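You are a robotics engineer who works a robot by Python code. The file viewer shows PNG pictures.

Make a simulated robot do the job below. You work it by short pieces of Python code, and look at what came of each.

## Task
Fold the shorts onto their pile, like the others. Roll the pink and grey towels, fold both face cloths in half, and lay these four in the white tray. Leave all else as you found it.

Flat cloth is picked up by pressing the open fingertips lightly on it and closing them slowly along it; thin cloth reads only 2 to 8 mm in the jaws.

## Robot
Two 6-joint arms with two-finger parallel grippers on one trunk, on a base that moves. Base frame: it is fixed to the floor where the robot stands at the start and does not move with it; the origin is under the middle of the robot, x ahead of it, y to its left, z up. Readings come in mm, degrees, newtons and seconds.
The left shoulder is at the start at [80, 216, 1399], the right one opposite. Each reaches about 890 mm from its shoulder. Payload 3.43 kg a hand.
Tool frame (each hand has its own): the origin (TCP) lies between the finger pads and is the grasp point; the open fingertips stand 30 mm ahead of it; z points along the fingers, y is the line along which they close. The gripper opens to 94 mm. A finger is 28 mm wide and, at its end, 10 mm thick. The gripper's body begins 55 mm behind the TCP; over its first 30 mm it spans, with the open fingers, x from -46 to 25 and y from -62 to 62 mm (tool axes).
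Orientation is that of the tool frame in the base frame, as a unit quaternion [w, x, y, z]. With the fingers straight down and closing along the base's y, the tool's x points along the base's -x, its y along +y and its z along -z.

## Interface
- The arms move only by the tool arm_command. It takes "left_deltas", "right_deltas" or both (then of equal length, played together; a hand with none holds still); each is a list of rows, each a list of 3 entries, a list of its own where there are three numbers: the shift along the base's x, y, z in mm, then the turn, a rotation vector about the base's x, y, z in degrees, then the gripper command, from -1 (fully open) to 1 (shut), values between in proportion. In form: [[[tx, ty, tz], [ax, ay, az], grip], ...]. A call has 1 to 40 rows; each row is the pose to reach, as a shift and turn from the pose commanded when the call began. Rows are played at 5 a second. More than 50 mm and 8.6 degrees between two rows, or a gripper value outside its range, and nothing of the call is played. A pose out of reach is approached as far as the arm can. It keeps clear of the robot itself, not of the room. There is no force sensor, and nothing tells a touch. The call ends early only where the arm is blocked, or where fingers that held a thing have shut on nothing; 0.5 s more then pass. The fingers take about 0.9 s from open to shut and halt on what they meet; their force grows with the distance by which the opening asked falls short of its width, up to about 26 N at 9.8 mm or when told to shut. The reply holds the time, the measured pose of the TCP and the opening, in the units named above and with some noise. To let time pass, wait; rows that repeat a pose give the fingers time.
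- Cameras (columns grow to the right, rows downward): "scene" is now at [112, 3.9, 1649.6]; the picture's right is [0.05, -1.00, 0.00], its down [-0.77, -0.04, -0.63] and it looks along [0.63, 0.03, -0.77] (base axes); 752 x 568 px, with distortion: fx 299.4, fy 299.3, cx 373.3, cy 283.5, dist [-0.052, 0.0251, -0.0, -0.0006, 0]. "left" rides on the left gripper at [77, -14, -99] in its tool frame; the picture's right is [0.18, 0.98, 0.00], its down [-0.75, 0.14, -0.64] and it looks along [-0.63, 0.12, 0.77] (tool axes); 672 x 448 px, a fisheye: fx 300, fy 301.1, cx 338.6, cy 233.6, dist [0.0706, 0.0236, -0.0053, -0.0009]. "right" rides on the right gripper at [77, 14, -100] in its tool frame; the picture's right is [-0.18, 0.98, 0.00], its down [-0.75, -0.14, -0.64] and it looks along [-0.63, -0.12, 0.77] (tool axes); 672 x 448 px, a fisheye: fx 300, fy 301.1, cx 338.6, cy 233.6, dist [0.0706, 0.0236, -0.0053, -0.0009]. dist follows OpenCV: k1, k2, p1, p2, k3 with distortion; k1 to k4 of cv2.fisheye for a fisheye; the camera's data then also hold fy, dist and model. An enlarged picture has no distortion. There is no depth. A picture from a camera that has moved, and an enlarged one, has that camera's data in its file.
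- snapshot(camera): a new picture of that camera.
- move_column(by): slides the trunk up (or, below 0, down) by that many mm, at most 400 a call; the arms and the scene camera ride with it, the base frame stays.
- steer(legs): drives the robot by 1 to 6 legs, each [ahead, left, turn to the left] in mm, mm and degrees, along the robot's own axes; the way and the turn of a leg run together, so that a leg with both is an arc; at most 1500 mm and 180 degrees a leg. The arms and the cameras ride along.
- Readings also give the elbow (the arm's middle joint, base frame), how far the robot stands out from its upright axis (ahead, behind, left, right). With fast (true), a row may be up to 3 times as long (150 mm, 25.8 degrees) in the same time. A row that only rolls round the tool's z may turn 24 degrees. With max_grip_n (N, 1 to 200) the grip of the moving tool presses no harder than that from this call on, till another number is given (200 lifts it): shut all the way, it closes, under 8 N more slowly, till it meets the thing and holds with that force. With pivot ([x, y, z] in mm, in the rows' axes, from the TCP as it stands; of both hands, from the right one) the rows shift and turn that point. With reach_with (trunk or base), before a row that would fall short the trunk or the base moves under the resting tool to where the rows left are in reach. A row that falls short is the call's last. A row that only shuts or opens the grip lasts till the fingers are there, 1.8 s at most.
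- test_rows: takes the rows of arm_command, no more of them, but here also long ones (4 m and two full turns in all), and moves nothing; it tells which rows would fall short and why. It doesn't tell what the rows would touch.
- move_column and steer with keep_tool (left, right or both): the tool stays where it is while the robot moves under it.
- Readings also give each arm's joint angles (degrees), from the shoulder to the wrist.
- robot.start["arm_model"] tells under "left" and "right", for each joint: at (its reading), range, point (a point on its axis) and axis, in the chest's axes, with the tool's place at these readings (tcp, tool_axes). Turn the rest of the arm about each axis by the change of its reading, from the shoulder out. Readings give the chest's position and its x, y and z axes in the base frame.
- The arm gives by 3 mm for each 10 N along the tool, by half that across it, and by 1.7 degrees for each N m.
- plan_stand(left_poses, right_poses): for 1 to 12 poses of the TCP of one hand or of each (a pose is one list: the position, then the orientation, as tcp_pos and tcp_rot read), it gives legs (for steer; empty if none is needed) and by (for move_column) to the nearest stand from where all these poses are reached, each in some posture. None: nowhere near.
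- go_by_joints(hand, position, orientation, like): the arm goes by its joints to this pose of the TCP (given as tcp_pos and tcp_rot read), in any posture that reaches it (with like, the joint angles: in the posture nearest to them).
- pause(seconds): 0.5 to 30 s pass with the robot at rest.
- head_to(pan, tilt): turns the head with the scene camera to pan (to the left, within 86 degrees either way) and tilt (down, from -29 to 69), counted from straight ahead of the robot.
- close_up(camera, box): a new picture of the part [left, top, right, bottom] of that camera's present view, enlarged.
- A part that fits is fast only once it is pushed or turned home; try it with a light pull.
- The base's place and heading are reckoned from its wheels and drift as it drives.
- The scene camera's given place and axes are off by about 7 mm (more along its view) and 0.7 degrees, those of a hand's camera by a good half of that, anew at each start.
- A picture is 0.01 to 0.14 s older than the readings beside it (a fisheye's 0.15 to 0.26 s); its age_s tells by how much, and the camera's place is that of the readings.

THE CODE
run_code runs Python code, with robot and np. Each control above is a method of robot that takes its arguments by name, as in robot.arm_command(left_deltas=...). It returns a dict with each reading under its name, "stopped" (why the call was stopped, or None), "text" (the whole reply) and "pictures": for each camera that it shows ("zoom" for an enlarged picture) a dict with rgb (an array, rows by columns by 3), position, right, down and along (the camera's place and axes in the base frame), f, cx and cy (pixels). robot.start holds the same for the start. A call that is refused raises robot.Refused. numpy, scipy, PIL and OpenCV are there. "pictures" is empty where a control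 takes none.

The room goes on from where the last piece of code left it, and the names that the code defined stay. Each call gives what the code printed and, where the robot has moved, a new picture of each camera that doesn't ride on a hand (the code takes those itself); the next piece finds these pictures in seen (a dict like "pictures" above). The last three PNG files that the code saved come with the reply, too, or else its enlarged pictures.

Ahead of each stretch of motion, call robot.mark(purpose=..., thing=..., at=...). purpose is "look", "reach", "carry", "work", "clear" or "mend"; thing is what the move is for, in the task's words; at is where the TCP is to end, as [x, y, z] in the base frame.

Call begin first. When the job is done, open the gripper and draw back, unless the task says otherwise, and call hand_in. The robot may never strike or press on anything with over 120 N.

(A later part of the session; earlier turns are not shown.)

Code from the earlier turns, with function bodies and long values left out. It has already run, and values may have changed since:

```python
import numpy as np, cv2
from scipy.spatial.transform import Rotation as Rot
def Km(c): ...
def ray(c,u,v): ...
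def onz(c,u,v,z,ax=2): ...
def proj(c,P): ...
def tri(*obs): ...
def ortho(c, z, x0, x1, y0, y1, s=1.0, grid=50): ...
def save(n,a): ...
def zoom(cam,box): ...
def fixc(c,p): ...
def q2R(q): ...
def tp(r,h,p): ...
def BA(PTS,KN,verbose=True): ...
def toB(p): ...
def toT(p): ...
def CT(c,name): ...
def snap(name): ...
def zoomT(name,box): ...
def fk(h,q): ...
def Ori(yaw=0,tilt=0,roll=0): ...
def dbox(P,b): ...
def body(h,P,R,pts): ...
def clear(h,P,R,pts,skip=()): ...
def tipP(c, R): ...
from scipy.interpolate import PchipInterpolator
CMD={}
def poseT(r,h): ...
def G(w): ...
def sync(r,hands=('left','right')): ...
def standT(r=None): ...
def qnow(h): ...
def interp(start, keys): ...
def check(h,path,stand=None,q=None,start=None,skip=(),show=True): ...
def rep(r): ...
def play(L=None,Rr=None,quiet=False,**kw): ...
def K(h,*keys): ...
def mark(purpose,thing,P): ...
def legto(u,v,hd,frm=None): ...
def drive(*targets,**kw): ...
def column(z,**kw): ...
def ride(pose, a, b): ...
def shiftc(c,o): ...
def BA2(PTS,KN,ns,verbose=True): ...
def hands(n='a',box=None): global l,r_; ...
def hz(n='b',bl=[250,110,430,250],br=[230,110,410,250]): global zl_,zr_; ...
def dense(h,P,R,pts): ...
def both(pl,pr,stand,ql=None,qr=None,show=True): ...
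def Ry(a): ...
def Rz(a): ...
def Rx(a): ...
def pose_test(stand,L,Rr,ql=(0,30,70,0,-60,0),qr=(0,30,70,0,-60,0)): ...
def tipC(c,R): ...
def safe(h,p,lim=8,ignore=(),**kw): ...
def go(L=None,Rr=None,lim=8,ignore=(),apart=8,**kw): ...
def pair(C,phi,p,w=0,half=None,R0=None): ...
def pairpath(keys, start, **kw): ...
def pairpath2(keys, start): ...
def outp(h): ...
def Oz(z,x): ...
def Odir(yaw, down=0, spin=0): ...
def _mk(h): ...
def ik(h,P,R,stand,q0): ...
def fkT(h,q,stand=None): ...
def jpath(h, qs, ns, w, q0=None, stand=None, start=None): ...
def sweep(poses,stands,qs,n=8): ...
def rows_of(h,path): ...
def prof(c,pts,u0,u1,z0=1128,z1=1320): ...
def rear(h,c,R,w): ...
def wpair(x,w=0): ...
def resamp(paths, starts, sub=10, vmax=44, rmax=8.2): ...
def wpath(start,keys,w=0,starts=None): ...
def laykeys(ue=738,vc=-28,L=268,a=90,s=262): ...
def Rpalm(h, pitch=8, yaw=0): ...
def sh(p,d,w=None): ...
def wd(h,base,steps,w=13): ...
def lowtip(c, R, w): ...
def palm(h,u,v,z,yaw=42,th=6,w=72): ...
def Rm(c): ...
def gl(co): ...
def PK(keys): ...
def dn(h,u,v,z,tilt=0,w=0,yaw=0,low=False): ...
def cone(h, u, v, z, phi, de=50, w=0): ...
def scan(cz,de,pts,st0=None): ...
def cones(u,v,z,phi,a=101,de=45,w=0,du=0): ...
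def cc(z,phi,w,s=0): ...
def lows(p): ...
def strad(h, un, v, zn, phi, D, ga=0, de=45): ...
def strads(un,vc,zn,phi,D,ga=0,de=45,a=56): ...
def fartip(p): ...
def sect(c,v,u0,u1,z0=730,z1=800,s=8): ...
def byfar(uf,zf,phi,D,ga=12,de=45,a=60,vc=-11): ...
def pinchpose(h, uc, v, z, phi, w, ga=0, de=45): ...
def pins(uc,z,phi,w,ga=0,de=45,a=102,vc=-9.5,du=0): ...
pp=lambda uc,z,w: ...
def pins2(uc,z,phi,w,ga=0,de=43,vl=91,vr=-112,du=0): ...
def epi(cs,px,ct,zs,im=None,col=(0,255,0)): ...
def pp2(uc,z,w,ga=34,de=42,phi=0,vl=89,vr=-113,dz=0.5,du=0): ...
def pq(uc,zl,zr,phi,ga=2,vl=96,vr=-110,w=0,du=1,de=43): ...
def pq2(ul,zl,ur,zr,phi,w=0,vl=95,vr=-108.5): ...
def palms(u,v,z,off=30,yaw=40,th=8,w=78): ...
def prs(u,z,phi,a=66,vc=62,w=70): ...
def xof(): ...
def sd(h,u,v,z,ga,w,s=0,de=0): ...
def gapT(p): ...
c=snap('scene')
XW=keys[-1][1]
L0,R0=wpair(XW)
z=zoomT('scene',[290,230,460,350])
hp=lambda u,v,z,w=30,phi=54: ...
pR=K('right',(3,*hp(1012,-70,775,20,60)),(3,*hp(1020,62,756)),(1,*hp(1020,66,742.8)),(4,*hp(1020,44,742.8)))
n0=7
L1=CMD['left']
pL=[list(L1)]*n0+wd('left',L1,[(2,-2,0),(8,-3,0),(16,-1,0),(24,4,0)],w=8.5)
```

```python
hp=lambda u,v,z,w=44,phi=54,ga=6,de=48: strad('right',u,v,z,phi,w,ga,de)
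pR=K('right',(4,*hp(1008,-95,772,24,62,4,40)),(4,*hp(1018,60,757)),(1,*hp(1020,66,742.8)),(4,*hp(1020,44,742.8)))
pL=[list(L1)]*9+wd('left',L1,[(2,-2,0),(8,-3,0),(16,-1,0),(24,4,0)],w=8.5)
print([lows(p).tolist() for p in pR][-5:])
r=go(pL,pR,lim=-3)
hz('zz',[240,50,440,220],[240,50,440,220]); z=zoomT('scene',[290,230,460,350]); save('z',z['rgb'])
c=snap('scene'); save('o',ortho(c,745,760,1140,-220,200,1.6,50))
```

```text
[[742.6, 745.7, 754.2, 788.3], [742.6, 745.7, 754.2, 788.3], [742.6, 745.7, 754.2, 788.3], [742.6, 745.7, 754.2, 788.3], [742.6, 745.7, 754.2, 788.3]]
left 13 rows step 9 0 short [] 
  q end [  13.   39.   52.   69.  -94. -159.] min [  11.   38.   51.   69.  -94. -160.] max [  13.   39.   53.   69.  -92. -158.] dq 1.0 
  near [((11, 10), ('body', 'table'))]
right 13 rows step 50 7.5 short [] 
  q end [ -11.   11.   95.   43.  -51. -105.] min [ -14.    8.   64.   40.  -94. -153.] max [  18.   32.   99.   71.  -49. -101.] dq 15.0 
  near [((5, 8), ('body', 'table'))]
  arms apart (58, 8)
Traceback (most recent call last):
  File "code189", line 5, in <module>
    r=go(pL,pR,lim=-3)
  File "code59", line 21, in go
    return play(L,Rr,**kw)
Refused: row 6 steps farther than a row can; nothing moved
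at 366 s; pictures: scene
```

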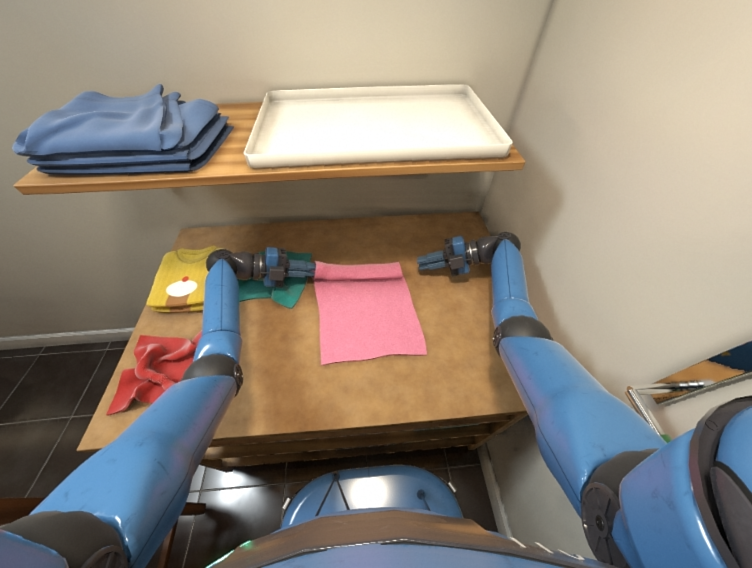

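```python
def split(pL,pR,mm=47,deg=8.2):
    ps={h:p for h,p in (('left',pL),('right',pR)) if p}
    n=max(len(p) for p in ps.values()); ps={h:list(p)+[p[-1]]*(n-len(p)) for h,p in ps.items()}
    out={h:[] for h in ps}; prev={h:CMD[h] for h in ps}
    for i in range(n):
        m=1
        for h in ps:
            a,b=prev[h],ps[h][i]
            m=max(m,int(np.ceil(np.linalg.norm(b[0]-a[0])/mm)),int(np.ceil(np.degrees(Rot.from_matrix(b[1]@a[1].T).magnitude())/deg)))
        for h in ps:
            a,b=prev[h],ps[h][i]; rv=Rot.from_matrix(b[1]@a[1].T).as_rotvec()
            for k in range(1,m+1):
                t=k/m; out[h].append([a[0]+(b[0]-a[0])*t,Rot.from_rotvec(rv*t).as_matrix()@a[1],b[2] if k==m else a[2]+(b[2]-a[2])*t])
            prev[h]=b
    return out.get('left'),out.get('right')
def go2(pL=None,pR=None,**kw): return go(*split(pL,pR),**kw)
r=go2(pL,pR,lim=-3)
hz('zz',[240,50,440,220],[240,50,440,220]); z=zoomT('scene',[290,230,460,350]); save('z',z['rgb'])
c=snap('scene'); save('o',ortho(c,745,760,1140,-220,200,1.6,50))
```

```text
left 14 rows step 9 0 short [] 
  q end [  13.   39.   52.   69.  -94. -159.] min [  11.   38.   51.   69.  -94. -160.] max [  13.   39.   53.   69.  -92. -158.] dq 1.0 
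  near [((11, 11), ('body', 'table'))]
right 14 rows step 46 7.5 short [] 
  q end [ -11.   11.   95.   43.  -51. -105.] min [ -14.    8.   64.   40.  -94. -153.] max [  18.   32.   99.   71.  -49. -101.] dq 15.0 
  near [((5, 9), ('body', 'table'))]
  arms apart (58, 9)
left [1056.8  187.5  802. ] err [-1.8 -0.2  1.2] rot 0.5 w 8.1 q [  14.   39.   52.   69.  -95. -159.]
right [1005.1   31.3  786.6] err [-2.4  0.3  0.8] rot 0.1 w 44.0 q [ -12.   10.   96.   42.  -52. -105.]
stand [ 385.7   30.2   -0.3 1161.1] t 370.2 stopped None
at 370 s; pictures: scene, zz.png, z.png, o.png
```

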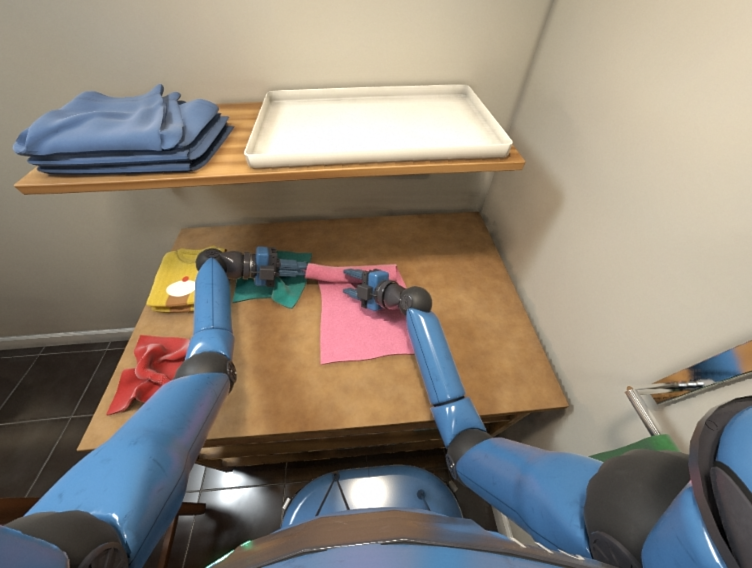

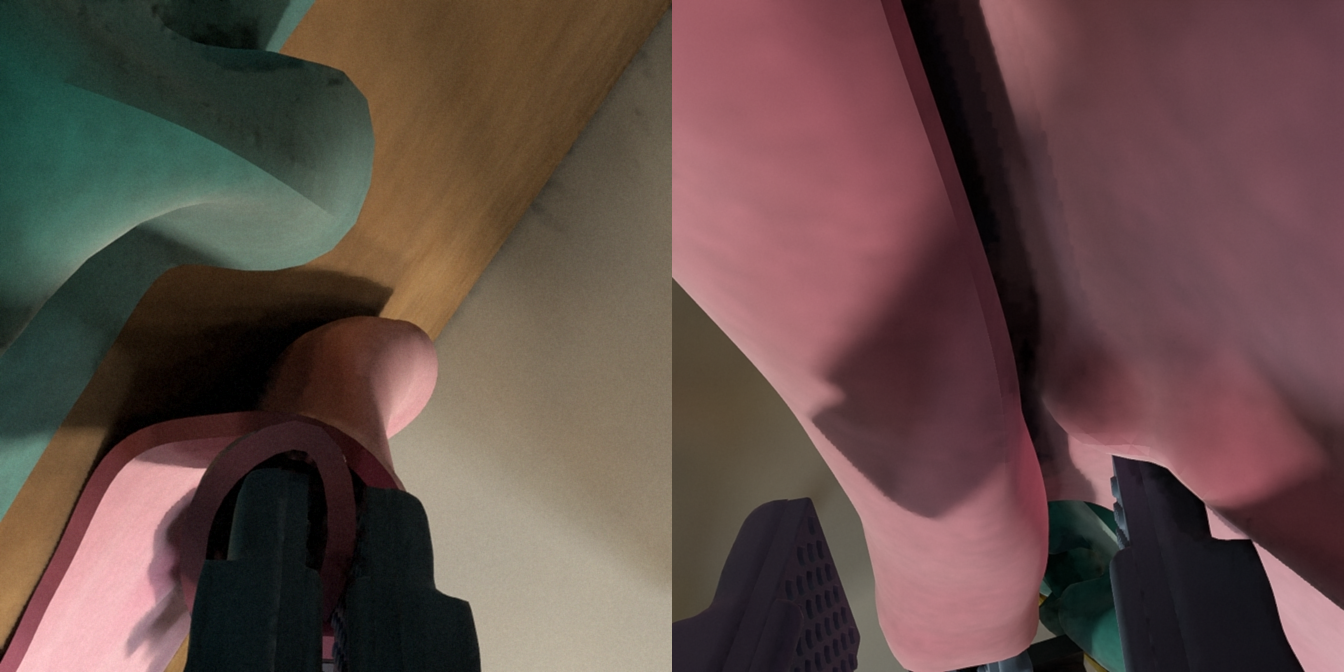

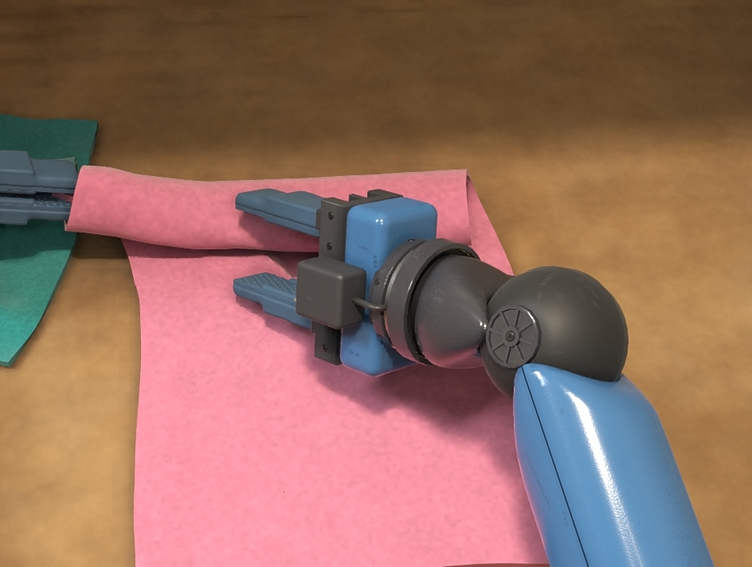

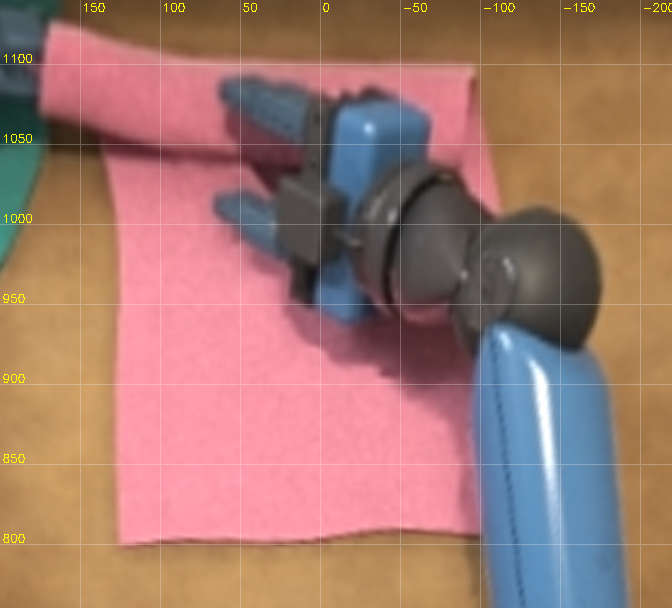

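```python
L1=CMD['left']
pL=wd('left',L1,[(-2,-1,0),(-14,-6,0),(-32,-12,0),(-46,-15,0)],w=0)
r=go2(pL,None,lim=2)
hz('zz',[240,50,440,220],[240,50,440,220]); z=zoomT('scene',[290,230,460,350]); save('z',z['rgb'])
```

```text
left 4 rows step 19 0 short [] 
  q end [   9.   38.   52.   69.  -90. -159.] min [   9.   38.   52.   69.  -94. -160.] max [  13.   39.   52.   69.  -90. -159.] dq 2.0 
  near [((3, 3), ('body', 'table'))]
  arms apart (57, 3)
left [1056.2  141.8  786.5] err [-2.4  0.1  0.7] rot 0.5 w 2.8 q [   9.   37.   53.   69.  -90. -159.]
right [1004.9   31.   786.6] err [-2.5  0.1  0.8] rot 0.2 w 44.0 q [ -12.   10.   96.   42.  -52. -105.]
stand [ 385.5   30.    -0.3 1161.1] t 371.5 stopped None
at 372 s; pictures: scene, zz.png, z.png
```

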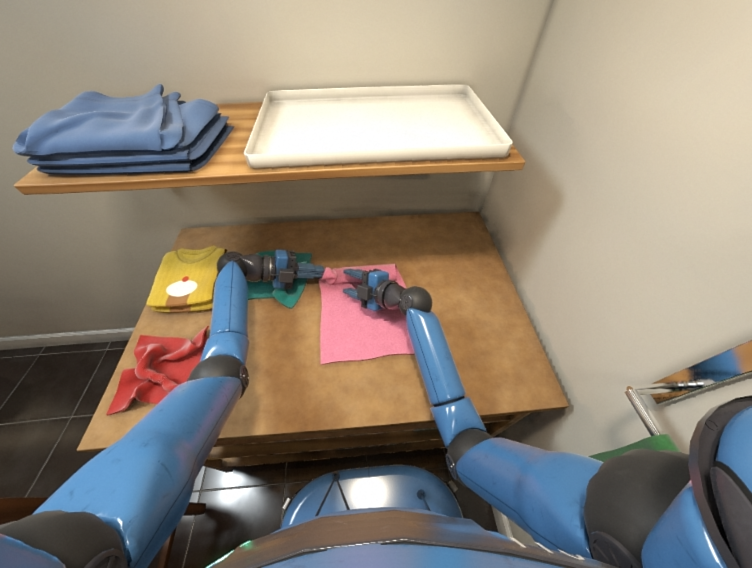

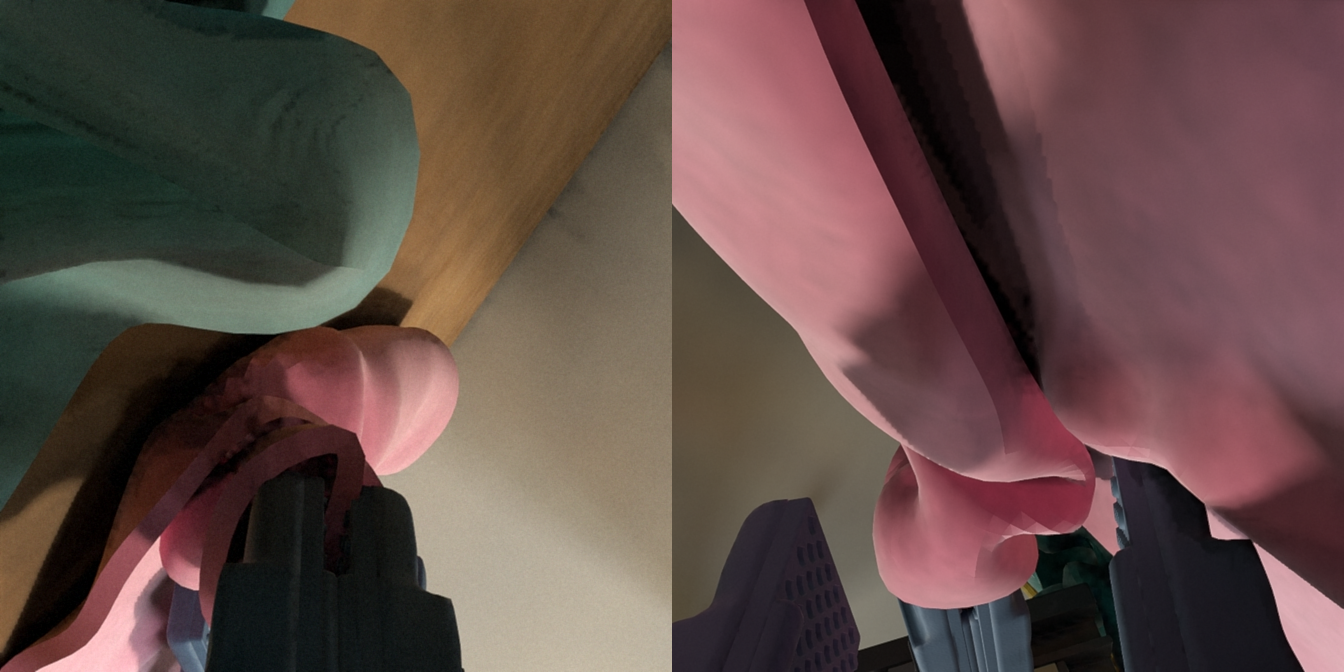

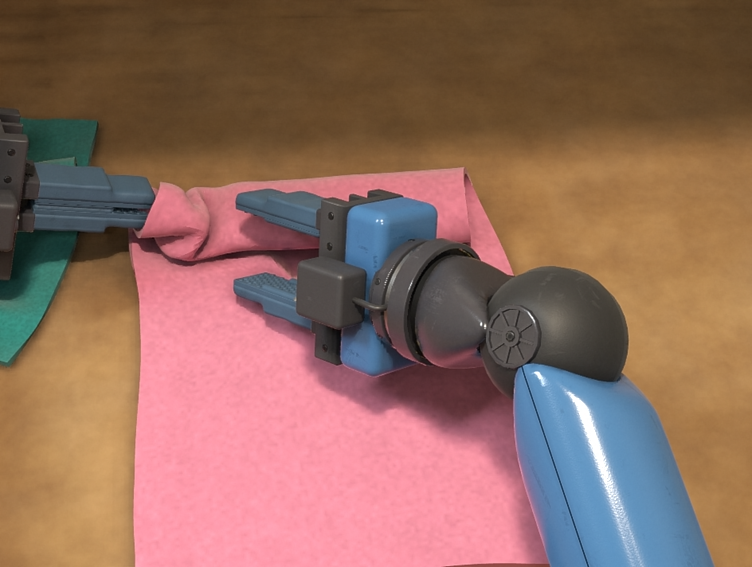

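```python
import inspect
print(standT()); 
for h in ('left','right'):
    print(h, np.round(CMD[h][0],1), CMD[h][2])
cs=snap('scene'); cl=snap('left'); cr=snap('right')
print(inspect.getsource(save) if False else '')
from PIL import Image
Image.fromarray(cs['rgb']).save('s.png'); 
Image.fromarray(np.hstack([cl['rgb'],cr['rgb']])).save('h.png')
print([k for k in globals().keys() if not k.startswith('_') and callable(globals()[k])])
```

```text
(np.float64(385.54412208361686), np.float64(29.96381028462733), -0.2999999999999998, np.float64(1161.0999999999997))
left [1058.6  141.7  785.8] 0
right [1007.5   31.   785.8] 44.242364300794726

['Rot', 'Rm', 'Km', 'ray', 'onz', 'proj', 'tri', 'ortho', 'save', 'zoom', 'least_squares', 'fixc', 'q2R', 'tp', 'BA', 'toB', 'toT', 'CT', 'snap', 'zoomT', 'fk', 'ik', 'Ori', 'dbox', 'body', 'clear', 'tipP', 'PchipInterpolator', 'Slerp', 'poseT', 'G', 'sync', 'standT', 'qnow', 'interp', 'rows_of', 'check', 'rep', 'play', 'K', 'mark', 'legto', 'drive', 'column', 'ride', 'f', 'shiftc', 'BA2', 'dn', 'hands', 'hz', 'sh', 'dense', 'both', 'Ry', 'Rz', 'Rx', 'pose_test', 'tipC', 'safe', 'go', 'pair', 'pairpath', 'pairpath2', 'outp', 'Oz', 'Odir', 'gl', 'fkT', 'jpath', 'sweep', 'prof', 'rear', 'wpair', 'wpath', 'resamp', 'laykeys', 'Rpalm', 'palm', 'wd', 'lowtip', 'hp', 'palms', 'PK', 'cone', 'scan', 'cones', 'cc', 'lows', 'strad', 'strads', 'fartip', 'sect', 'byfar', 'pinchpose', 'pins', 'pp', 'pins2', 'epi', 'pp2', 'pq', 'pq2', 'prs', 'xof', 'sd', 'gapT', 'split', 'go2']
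at 372 s; pictures: s.png, h.png
```

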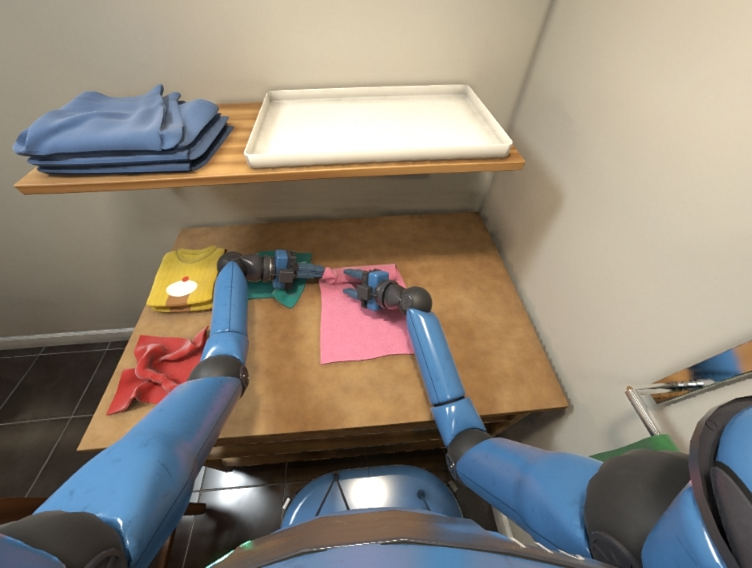

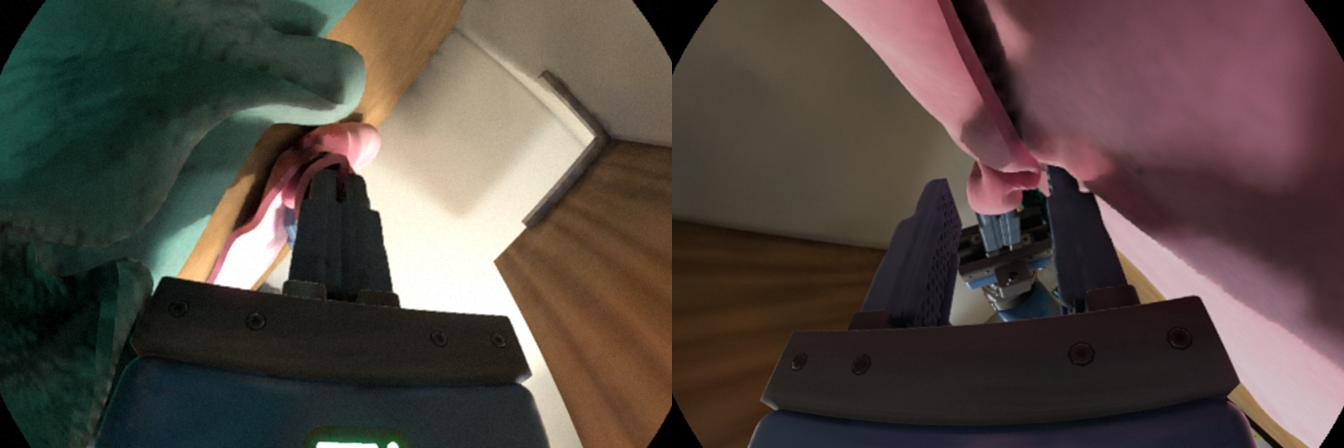

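```python
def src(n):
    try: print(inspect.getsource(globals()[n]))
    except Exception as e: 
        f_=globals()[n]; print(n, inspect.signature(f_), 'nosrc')
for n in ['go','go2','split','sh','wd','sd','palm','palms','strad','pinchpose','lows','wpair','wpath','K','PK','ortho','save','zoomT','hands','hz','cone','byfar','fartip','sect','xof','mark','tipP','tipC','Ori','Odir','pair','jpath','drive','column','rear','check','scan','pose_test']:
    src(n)
z=zoomT('scene',[290,235,430,375])
Image.fromarray(z['rgb']).save('z.png')
```

```text
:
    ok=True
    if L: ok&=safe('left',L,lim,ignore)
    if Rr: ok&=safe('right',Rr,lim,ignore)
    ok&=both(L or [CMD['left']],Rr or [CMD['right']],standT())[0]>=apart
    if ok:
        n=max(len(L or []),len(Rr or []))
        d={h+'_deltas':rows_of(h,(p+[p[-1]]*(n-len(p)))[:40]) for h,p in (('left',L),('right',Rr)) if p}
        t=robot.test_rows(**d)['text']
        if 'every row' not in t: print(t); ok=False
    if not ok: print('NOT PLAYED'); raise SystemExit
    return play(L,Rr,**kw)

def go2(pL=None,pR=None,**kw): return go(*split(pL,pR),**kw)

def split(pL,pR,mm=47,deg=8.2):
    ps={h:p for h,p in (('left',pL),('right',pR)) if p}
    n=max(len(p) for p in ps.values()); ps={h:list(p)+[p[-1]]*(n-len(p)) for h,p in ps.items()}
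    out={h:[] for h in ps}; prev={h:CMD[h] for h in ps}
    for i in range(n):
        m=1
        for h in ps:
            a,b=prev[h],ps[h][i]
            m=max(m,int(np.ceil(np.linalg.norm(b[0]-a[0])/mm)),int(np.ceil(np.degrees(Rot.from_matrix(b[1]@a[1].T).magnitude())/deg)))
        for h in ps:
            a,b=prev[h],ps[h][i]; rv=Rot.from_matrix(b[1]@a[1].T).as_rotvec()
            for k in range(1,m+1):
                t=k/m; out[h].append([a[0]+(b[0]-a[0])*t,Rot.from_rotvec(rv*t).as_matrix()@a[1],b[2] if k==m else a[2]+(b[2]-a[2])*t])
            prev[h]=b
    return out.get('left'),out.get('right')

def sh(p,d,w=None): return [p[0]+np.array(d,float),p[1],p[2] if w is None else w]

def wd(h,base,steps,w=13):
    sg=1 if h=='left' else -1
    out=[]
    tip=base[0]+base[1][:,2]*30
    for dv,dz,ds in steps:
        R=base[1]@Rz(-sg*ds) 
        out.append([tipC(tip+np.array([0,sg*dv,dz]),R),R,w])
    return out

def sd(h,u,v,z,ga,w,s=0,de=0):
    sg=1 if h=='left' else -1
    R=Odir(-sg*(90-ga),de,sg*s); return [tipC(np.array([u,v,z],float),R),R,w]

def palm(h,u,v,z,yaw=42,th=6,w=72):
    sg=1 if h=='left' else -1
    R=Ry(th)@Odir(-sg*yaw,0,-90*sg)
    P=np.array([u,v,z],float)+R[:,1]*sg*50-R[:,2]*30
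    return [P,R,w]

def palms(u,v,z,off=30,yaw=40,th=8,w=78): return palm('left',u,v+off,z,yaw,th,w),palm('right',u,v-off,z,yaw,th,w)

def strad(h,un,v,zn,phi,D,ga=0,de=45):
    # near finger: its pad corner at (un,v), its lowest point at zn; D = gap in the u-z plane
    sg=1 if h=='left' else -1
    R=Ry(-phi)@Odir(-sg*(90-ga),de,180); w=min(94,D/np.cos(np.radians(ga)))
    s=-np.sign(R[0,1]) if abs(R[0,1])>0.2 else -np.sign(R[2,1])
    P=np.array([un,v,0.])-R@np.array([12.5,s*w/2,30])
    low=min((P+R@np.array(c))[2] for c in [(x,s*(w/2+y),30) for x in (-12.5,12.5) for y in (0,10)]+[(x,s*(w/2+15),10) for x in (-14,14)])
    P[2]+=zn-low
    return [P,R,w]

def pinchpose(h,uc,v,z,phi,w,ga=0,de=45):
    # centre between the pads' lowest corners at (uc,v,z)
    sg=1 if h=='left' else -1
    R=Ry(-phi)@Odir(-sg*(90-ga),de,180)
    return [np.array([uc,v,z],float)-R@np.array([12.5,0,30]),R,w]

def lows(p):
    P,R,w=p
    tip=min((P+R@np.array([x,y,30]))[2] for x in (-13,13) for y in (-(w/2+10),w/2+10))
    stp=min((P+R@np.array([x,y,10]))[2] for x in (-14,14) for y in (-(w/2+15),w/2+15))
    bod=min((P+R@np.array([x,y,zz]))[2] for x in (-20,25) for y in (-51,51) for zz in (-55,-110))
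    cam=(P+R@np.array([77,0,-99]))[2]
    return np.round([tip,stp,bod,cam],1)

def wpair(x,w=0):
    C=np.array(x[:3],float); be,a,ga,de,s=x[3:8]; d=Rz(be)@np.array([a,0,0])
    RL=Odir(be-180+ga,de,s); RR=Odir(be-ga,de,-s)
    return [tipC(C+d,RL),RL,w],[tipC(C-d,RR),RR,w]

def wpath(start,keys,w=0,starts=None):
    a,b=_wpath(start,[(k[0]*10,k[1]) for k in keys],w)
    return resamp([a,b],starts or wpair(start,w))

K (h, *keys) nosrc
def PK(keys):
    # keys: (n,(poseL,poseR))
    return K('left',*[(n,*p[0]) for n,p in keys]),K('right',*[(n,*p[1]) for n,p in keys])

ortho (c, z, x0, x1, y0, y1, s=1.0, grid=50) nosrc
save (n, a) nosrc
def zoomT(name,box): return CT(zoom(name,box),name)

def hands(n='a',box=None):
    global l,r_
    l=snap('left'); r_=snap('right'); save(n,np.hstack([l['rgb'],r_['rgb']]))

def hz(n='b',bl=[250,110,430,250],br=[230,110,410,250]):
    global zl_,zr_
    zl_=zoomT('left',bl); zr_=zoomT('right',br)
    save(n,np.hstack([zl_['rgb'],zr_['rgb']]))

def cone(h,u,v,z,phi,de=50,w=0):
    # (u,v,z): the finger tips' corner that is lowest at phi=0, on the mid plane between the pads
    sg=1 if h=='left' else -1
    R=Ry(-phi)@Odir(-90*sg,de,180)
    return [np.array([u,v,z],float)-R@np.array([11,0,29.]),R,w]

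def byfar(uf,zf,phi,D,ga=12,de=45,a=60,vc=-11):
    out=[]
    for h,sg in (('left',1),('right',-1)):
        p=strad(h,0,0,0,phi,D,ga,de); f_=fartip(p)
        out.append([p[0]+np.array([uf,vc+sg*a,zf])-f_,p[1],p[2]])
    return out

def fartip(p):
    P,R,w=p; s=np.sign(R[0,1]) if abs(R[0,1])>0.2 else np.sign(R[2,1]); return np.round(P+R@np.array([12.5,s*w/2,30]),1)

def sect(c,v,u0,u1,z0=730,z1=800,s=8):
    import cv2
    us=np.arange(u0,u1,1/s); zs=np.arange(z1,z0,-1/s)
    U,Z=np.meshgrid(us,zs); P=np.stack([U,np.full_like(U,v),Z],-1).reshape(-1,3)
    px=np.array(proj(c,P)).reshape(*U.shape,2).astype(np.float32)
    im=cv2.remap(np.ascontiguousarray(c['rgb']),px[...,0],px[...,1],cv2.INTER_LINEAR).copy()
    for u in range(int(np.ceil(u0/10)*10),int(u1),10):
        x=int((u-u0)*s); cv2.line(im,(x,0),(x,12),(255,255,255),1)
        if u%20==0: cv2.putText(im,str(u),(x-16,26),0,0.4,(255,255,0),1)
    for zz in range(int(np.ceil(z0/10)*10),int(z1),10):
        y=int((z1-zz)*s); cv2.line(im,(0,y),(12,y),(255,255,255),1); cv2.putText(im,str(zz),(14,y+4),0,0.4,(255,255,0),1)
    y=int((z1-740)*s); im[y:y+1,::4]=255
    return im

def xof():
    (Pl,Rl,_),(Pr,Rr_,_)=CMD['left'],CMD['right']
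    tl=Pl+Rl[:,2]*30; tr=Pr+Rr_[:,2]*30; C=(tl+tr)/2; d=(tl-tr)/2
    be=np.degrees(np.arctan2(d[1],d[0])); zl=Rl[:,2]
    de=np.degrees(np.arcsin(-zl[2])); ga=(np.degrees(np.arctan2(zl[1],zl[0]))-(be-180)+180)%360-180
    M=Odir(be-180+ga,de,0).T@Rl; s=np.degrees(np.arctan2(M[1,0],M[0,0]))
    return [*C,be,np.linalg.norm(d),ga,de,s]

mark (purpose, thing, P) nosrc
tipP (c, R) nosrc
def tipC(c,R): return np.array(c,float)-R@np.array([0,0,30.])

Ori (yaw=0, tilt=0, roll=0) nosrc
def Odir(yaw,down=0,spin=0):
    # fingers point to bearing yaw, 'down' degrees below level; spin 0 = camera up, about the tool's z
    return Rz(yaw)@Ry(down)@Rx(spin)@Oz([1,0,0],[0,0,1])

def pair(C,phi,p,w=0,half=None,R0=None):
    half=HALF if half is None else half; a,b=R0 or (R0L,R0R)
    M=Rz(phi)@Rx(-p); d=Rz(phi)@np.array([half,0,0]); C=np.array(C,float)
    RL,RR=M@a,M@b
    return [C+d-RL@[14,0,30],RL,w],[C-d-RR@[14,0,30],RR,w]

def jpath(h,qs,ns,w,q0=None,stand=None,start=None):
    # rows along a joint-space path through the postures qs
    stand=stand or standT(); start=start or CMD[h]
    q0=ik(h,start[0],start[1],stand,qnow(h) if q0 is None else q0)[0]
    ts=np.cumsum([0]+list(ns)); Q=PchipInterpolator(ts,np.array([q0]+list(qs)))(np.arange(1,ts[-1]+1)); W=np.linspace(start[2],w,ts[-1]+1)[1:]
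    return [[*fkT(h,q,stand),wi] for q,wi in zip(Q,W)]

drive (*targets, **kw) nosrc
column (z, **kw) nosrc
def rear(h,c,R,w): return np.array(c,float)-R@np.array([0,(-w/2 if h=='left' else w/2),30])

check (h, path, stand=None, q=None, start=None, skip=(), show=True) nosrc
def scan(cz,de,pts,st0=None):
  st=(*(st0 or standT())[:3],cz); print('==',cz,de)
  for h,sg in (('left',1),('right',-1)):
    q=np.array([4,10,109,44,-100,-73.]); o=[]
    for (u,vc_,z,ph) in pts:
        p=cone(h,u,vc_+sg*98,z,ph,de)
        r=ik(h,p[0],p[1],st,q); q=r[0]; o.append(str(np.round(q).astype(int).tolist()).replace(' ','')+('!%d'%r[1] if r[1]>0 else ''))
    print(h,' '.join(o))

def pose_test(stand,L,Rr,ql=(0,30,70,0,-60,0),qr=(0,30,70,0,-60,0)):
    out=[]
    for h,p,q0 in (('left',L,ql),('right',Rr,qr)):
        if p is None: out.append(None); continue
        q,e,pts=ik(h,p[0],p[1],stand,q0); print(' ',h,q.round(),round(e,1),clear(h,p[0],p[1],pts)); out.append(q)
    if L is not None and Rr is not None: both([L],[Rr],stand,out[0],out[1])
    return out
at 372 s; pictures: z.png
```

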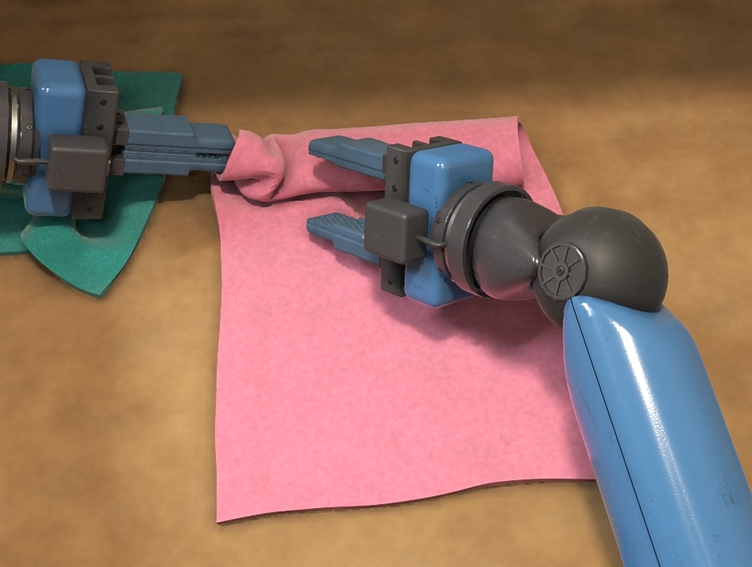

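```python
z=zoomT('scene',[290,235,430,375])
save('o',np.hstack([ortho(z,744,760,1140,-190,190,2.0,50),ortho(z,765,760,1140,-190,190,2.0,50)]))
hz('b',[230,80,430,260],[230,90,430,270])
```

```text
at 372 s; pictures: o.png, b.png
```

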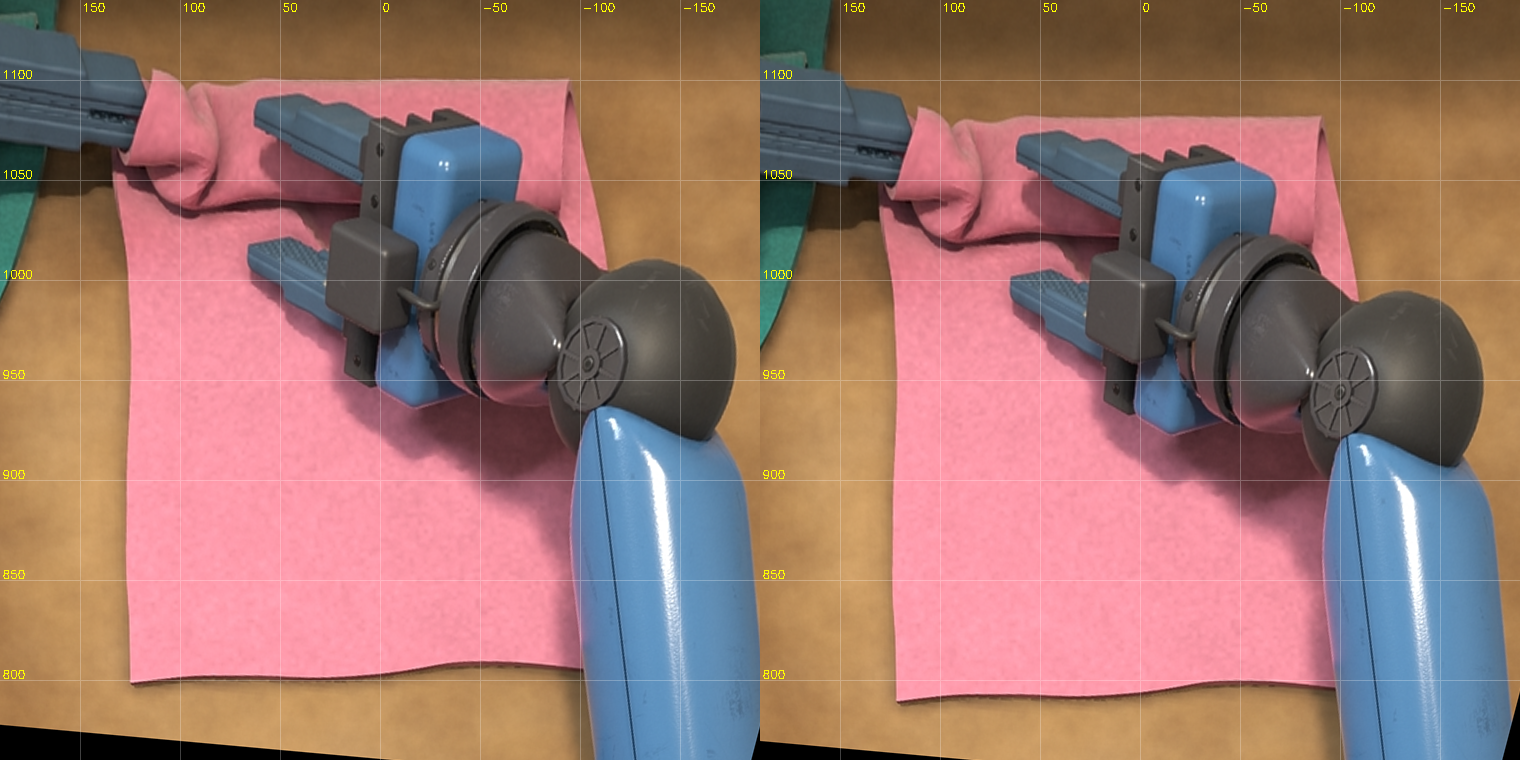

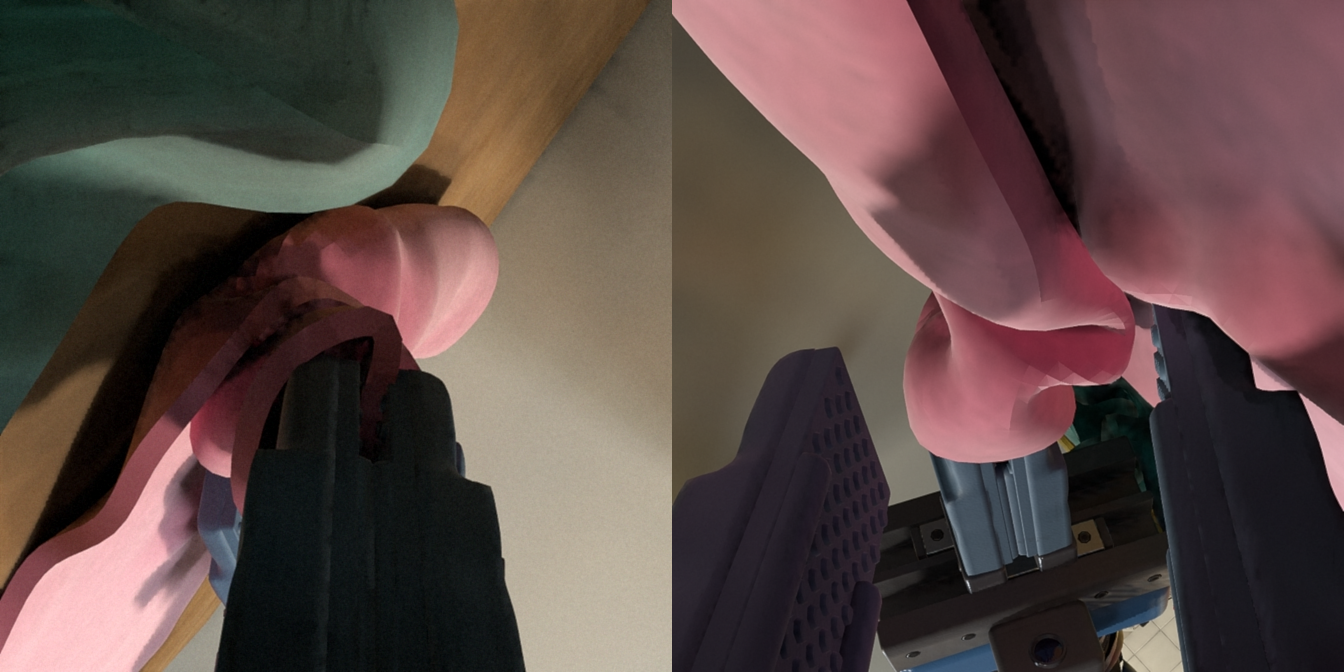

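```python
print(np.round(qnow('left')),np.round(qnow('right')))
def parm(h,p):
    # tip, ga, de, spin of a side pose
    sg=1 if h=='left' else -1
    P,R,w=p; z_=R[:,2]; de=np.degrees(np.arcsin(-z_[2])); yaw=np.degrees(np.arctan2(z_[1],z_[0])); ga=90+sg*yaw
    M=Odir(yaw,de,0).T@R; s=sg*np.degrees(np.arctan2(M[1,0],M[0,0]))
    if s<-95: s+=360
    return np.r_[P+z_*30,ga,w,s,de]
print(parm('left',CMD['left']).round(1),parm('right',CMD['right']).round(1))
for s in (-60,-35,0,90,180,250):
    for h,v in (('left',113),('right',-113)):
        p=sd(h,1057,v,760,8,20,s,23)
        q0=qnow(h).copy(); q0[-1]=-159+(249-s) 
        r=ik(h,p[0],p[1],standT(),q0); print(h,s,np.round(r[0]),round(r[1],1),lows(p))
```

```text
[   9.   37.   53.   69.  -90. -159.] [ -12.   10.   96.   42.  -52. -105.]
[1063.  114.  775.    9.    0.  249.   21.] [1026.7   50.9  774.3   44.    44.2  240.4   22.3]
left -60 [  9.  37.  51.  67. -90. 149.] 0.0 [738.1 741.4 743.4 845.8]
right -60 [ 14.  41.  44.  67. -94. 144.] 0.0 [738.1 741.4 743.4 845.8]
left -35 [  9.  37.  51.  67. -90. 124.] 0.0 [739.6 744.1 751.2 868.5]
right -35 [ 14.  41.  44.  67. -94. 119.] 0.0 [739.6 744.1 751.2 868.5]
left 0 [  9.  37.  51.  67. -90.  89.] 0.0 [748.  754.9 774.8 881.3]
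right 0 [ 14.  41.  44.  67. -94.  84.] 0.0 [748.  754.9 774.8 881.3]
left 90 [  9.  37.  51.  67. -90.  -1.] 0.0 [741.6 744.8 746.3 810.4]
right 90 [ 14.  41.  44.  67. -94.  -6.] 0.0 [741.6 744.8 746.3 810.4]
left 180 [  9.  37.  51.  67. -90. -91.] 0.0 [748.  754.9 770.2 739.5]
right 180 [ 14.  41.  44.  67. -94. -96.] 0.0 [748.  754.9 770.2 739.5]
left 250 [   9.   37.   51.   67.  -90. -161.] 0.0 [738.6 741.8 741.2 786.2]
right 250 [  14.   41.   44.   67.  -94. -166.] 0.0 [738.6 741.8 741.2 786.2]
at 372 s; pictures: none, as the robot has not moved
```

```python
print([j['range'] for j in robot.start['arm_model']['right']['joints']] if 'joints' in robot.start['arm_model']['right'] else robot.start['arm_model']['right'].keys())
def spath(h,keys,start=None):
    # keys: (n,[u,v,z,ga,w,s,de]); smooth in these parameters
    x0=parm(h,start or CMD[h]); ts=np.cumsum([0]+[k[0] for k in keys])
    X=PchipInterpolator(ts,np.array([x0]+[k[1] for k in keys],float))(np.arange(1,ts[-1]+1))
    return [sd(h,*x) for x in X]
def lin(h,keys,start=None):
    x0=parm(h,start or CMD[h]); out=[]
    for n,x in keys:
        x=np.array(x,float)
        out+=[sd(h,*(x0+(x-x0)*k/n)) for k in range(1,n+1)]; x0=x
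    return out
def steps(h,p,start=None):
    a=start or CMD[h]; o=[]
    for b in p:
        o.append((round(np.linalg.norm(b[0]-a[0])),round(np.degrees(Rot.from_matrix(b[1]@a[1].T).magnitude()),1))); a=b
    return o
pR=lin('right',[(1,[1024,48,795,40,48,240,22.5]),(2,[1030,20,835,25,54,238,23]),(2,[1040,-25,845,9,56,236,23]),(6,[1054,-125,825,9,62,104,23]),(5,[1057,-125,785,9,66,-6,23])])
x=parm('left',CMD['left']); x2=x.copy(); x2[1]+=40
pL=lin('left',[(4,x),(6,x2)])
print(steps('right',pR)); print([lows(p).min() for p in pR])
mark('mend','pink towel',pR[-1][0])
try:
    go(pL,pR,lim=0)
except robot.Refused as e: print('REF',e)
```

```text
dict_keys(['at', 'range', 'point', 'axis', 'slides', 'tcp', 'tool_axes'])
[(21, np.float64(3.8)), (26, np.float64(7.2)), (26, np.float64(7.2)), (26, np.float64(7.7)), (25, np.float64(7.7)), (17, np.float64(22.0)), (17, np.float64(22.0)), (17, np.float64(22.0)), (17, np.float64(22.0)), (17, np.float64(22.0)), (17, np.float64(22.0)), (8, np.float64(22.0)), (8, np.float64(22.0)), (8, np.float64(22.0)), (8, np.float64(22.0)), (8, np.float64(22.0))]
[np.float64(761.8), np.float64(780.8), np.float64(799.8), np.float64(804.5), np.float64(809.3), np.float64(811.9), np.float64(819.2), np.float64(815.6), np.float64(802.0), np.float64(791.1), np.float64(785.5), np.float64(777.6), np.float64(769.7), np.float64(767.7), np.float64(770.7), np.float64(769.0)]
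left 10 rows step 7 0.0 short [] 
  q end [  13.   40.   49.   69.  -93. -162.] min [   9.   38.   49.   69.  -93. -162.] max [  13.   40.   52.   69.  -90. -159.] dq 1.0 
  near [((3, 0), ('body', 'table'))]
right 16 rows step 26 22.0 short [] 
  q end [ 15.  40.  51.  67. -96.  95.] min [  -9.   12.   51.   46.  -99. -129.] max [ 15.  40.  97.  68. -58.  95.] dq 21.0 
  near [((26, 0), ('body', 'table')), ((43, 1), ('upper', 'table'))]
  arms apart (63, 0)
REF row 6 steps farther than a row can; nothing moved
at 372 s; pictures: scene
```

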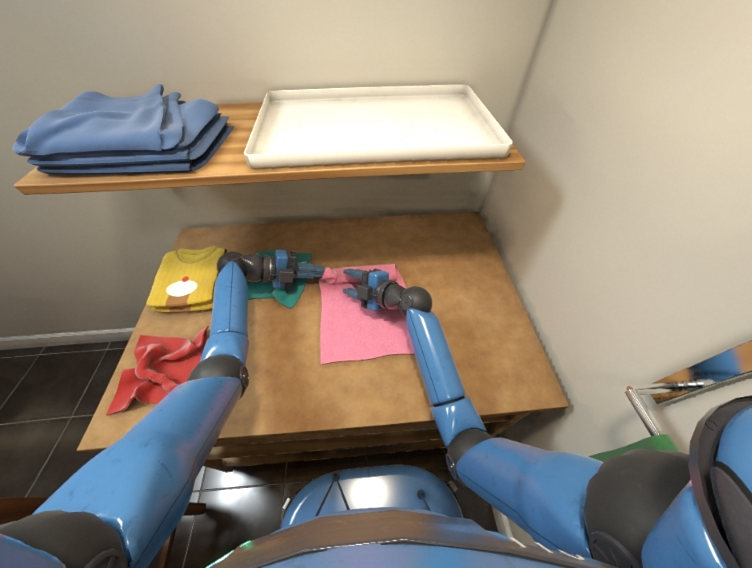

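```python
print(robot.start['arm_model']['right']['range'])
go(pL,pR,lim=0,fast=True)
z=zoomT('scene',[290,235,430,375]); save('z',z['rgb'])
hands('a'); hz('b',[230,80,430,260],[200,80,460,280])
```

```text
[[-107.0, 107.0], [-66.0, 124.0], [0.0, 0.0], [2.0, 147.0], [-164.0, 164.0], [-115.0, 115.0], [-172.0, 172.0]]
left 10 rows step 7 0.0 short [] 
  q end [  13.   40.   49.   69.  -93. -162.] min [   9.   38.   49.   69.  -93. -162.] max [  13.   40.   52.   69.  -90. -159.] dq 1.0 
  near [((3, 0), ('body', 'table'))]
right 16 rows step 26 22.0 short [] 
  q end [ 15.  40.  51.  67. -96.  95.] min [  -9.   12.   51.   46.  -99. -129.] max [ 15.  40.  97.  68. -58.  95.] dq 21.0 
  near [((26, 0), ('body', 'table')), ((43, 1), ('upper', 'table'))]
  arms apart (63, 0)
left [1056.6  181.7  786.7] err [-2.  -0.   0.9] rot 0.5 w 2.8 q [  13.   39.   50.   69.  -93. -162.]
right [1050.9 -152.9  797.1] err [-1.8 -0.6  0.4] rot 0.2 w 66.0 q [ 15.  40.  52.  67. -97.  95.]
stand [ 385.8   30.    -0.3 1161.1] t 375.3 stopped None
at 375 s; pictures: scene, z.png, a.png, b.png
```

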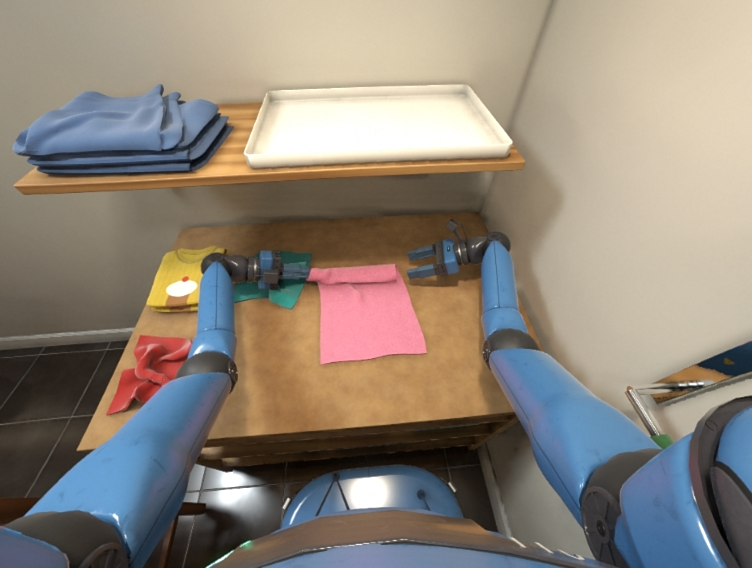

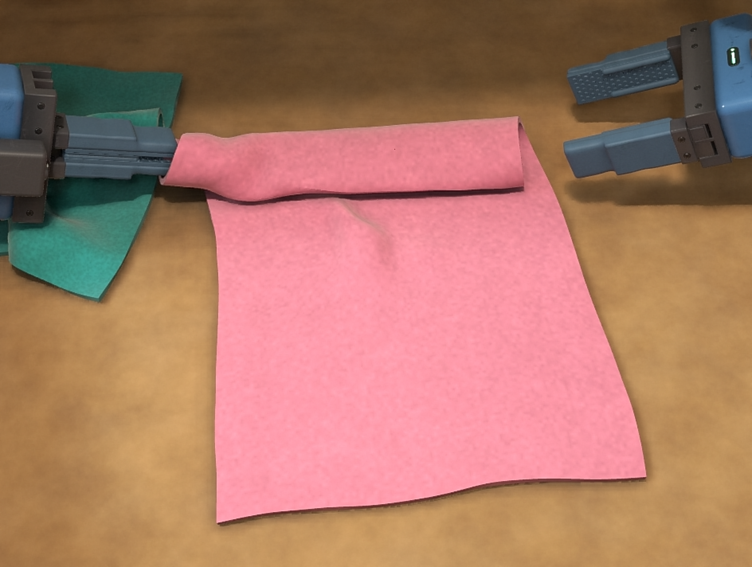

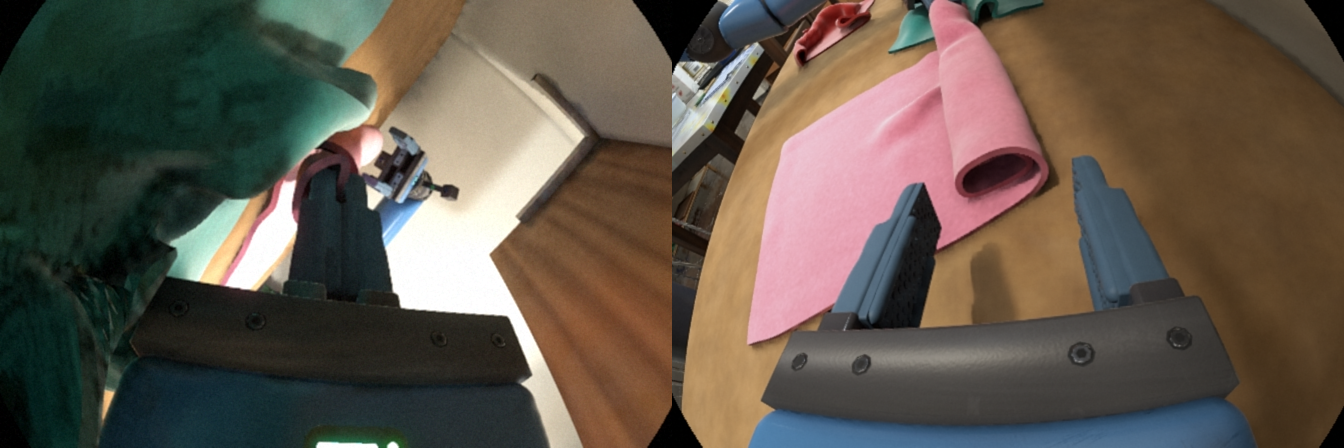

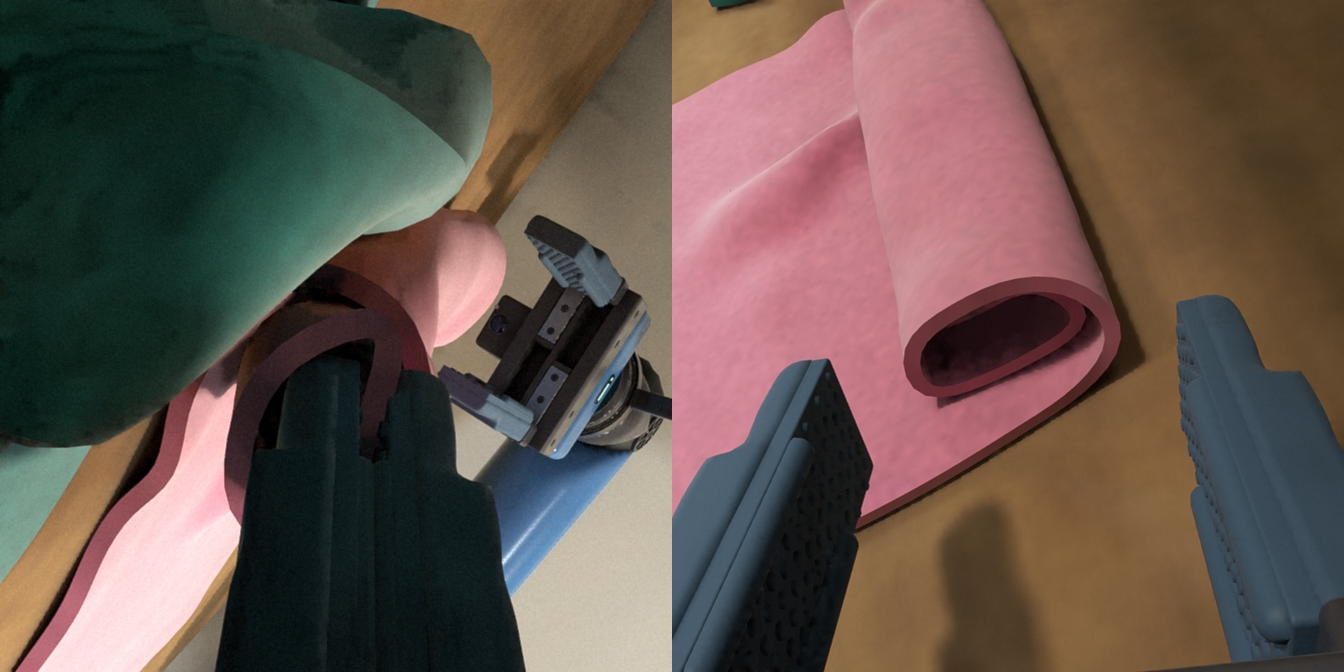

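```python
# far-top silhouette & near edge of the right end
pr_=[(1116-672,322),(903-672,355),(1020-672,277),(945-672,396)]
for px in pr_:
    print(px,[onz(zr_,px[0],px[1],v,1).round(1).tolist() for v in (-84,-90,-96)])
for px in [(517,117),(523,188)]:
    print(px,[onz(z,px[0],px[1],zz).round(1).tolist() for zz in (755,765,775)])
save('c',np.vstack([sect(zr_,v,1010,1110,730,790,8) for v in (-88,-94)]))
save('o',ortho(z,744,760,1140,-190,190,2.0,50))
```

```text
(444, 322) [[1084.4, -84.0, 740.7], [1083.6, -90.0, 748.1], [1082.9, -96.0, 755.4]]
(231, 355) [[1027.6, -84.0, 760.6], [1029.6, -90.0, 766.9], [1031.5, -96.0, 773.3]]
(348, 277) [[1064.2, -84.0, 770.5], [1064.4, -90.0, 776.5], [1064.6, -96.0, 782.4]]
(273, 396) [[1030.7, -84.0, 738.1], [1032.5, -90.0, 745.5], [1034.3, -96.0, 753.0]]
(517, 117) [[1089.5, -91.8, 755.0], [1080.6, -90.1, 765.0], [1071.8, -88.3, 775.0]]
(523, 188) [[1022.7, -87.0, 755.0], [1014.8, -85.3, 765.0], [1007.0, -83.6, 775.0]]
at 375 s; pictures: c.png, o.png
```

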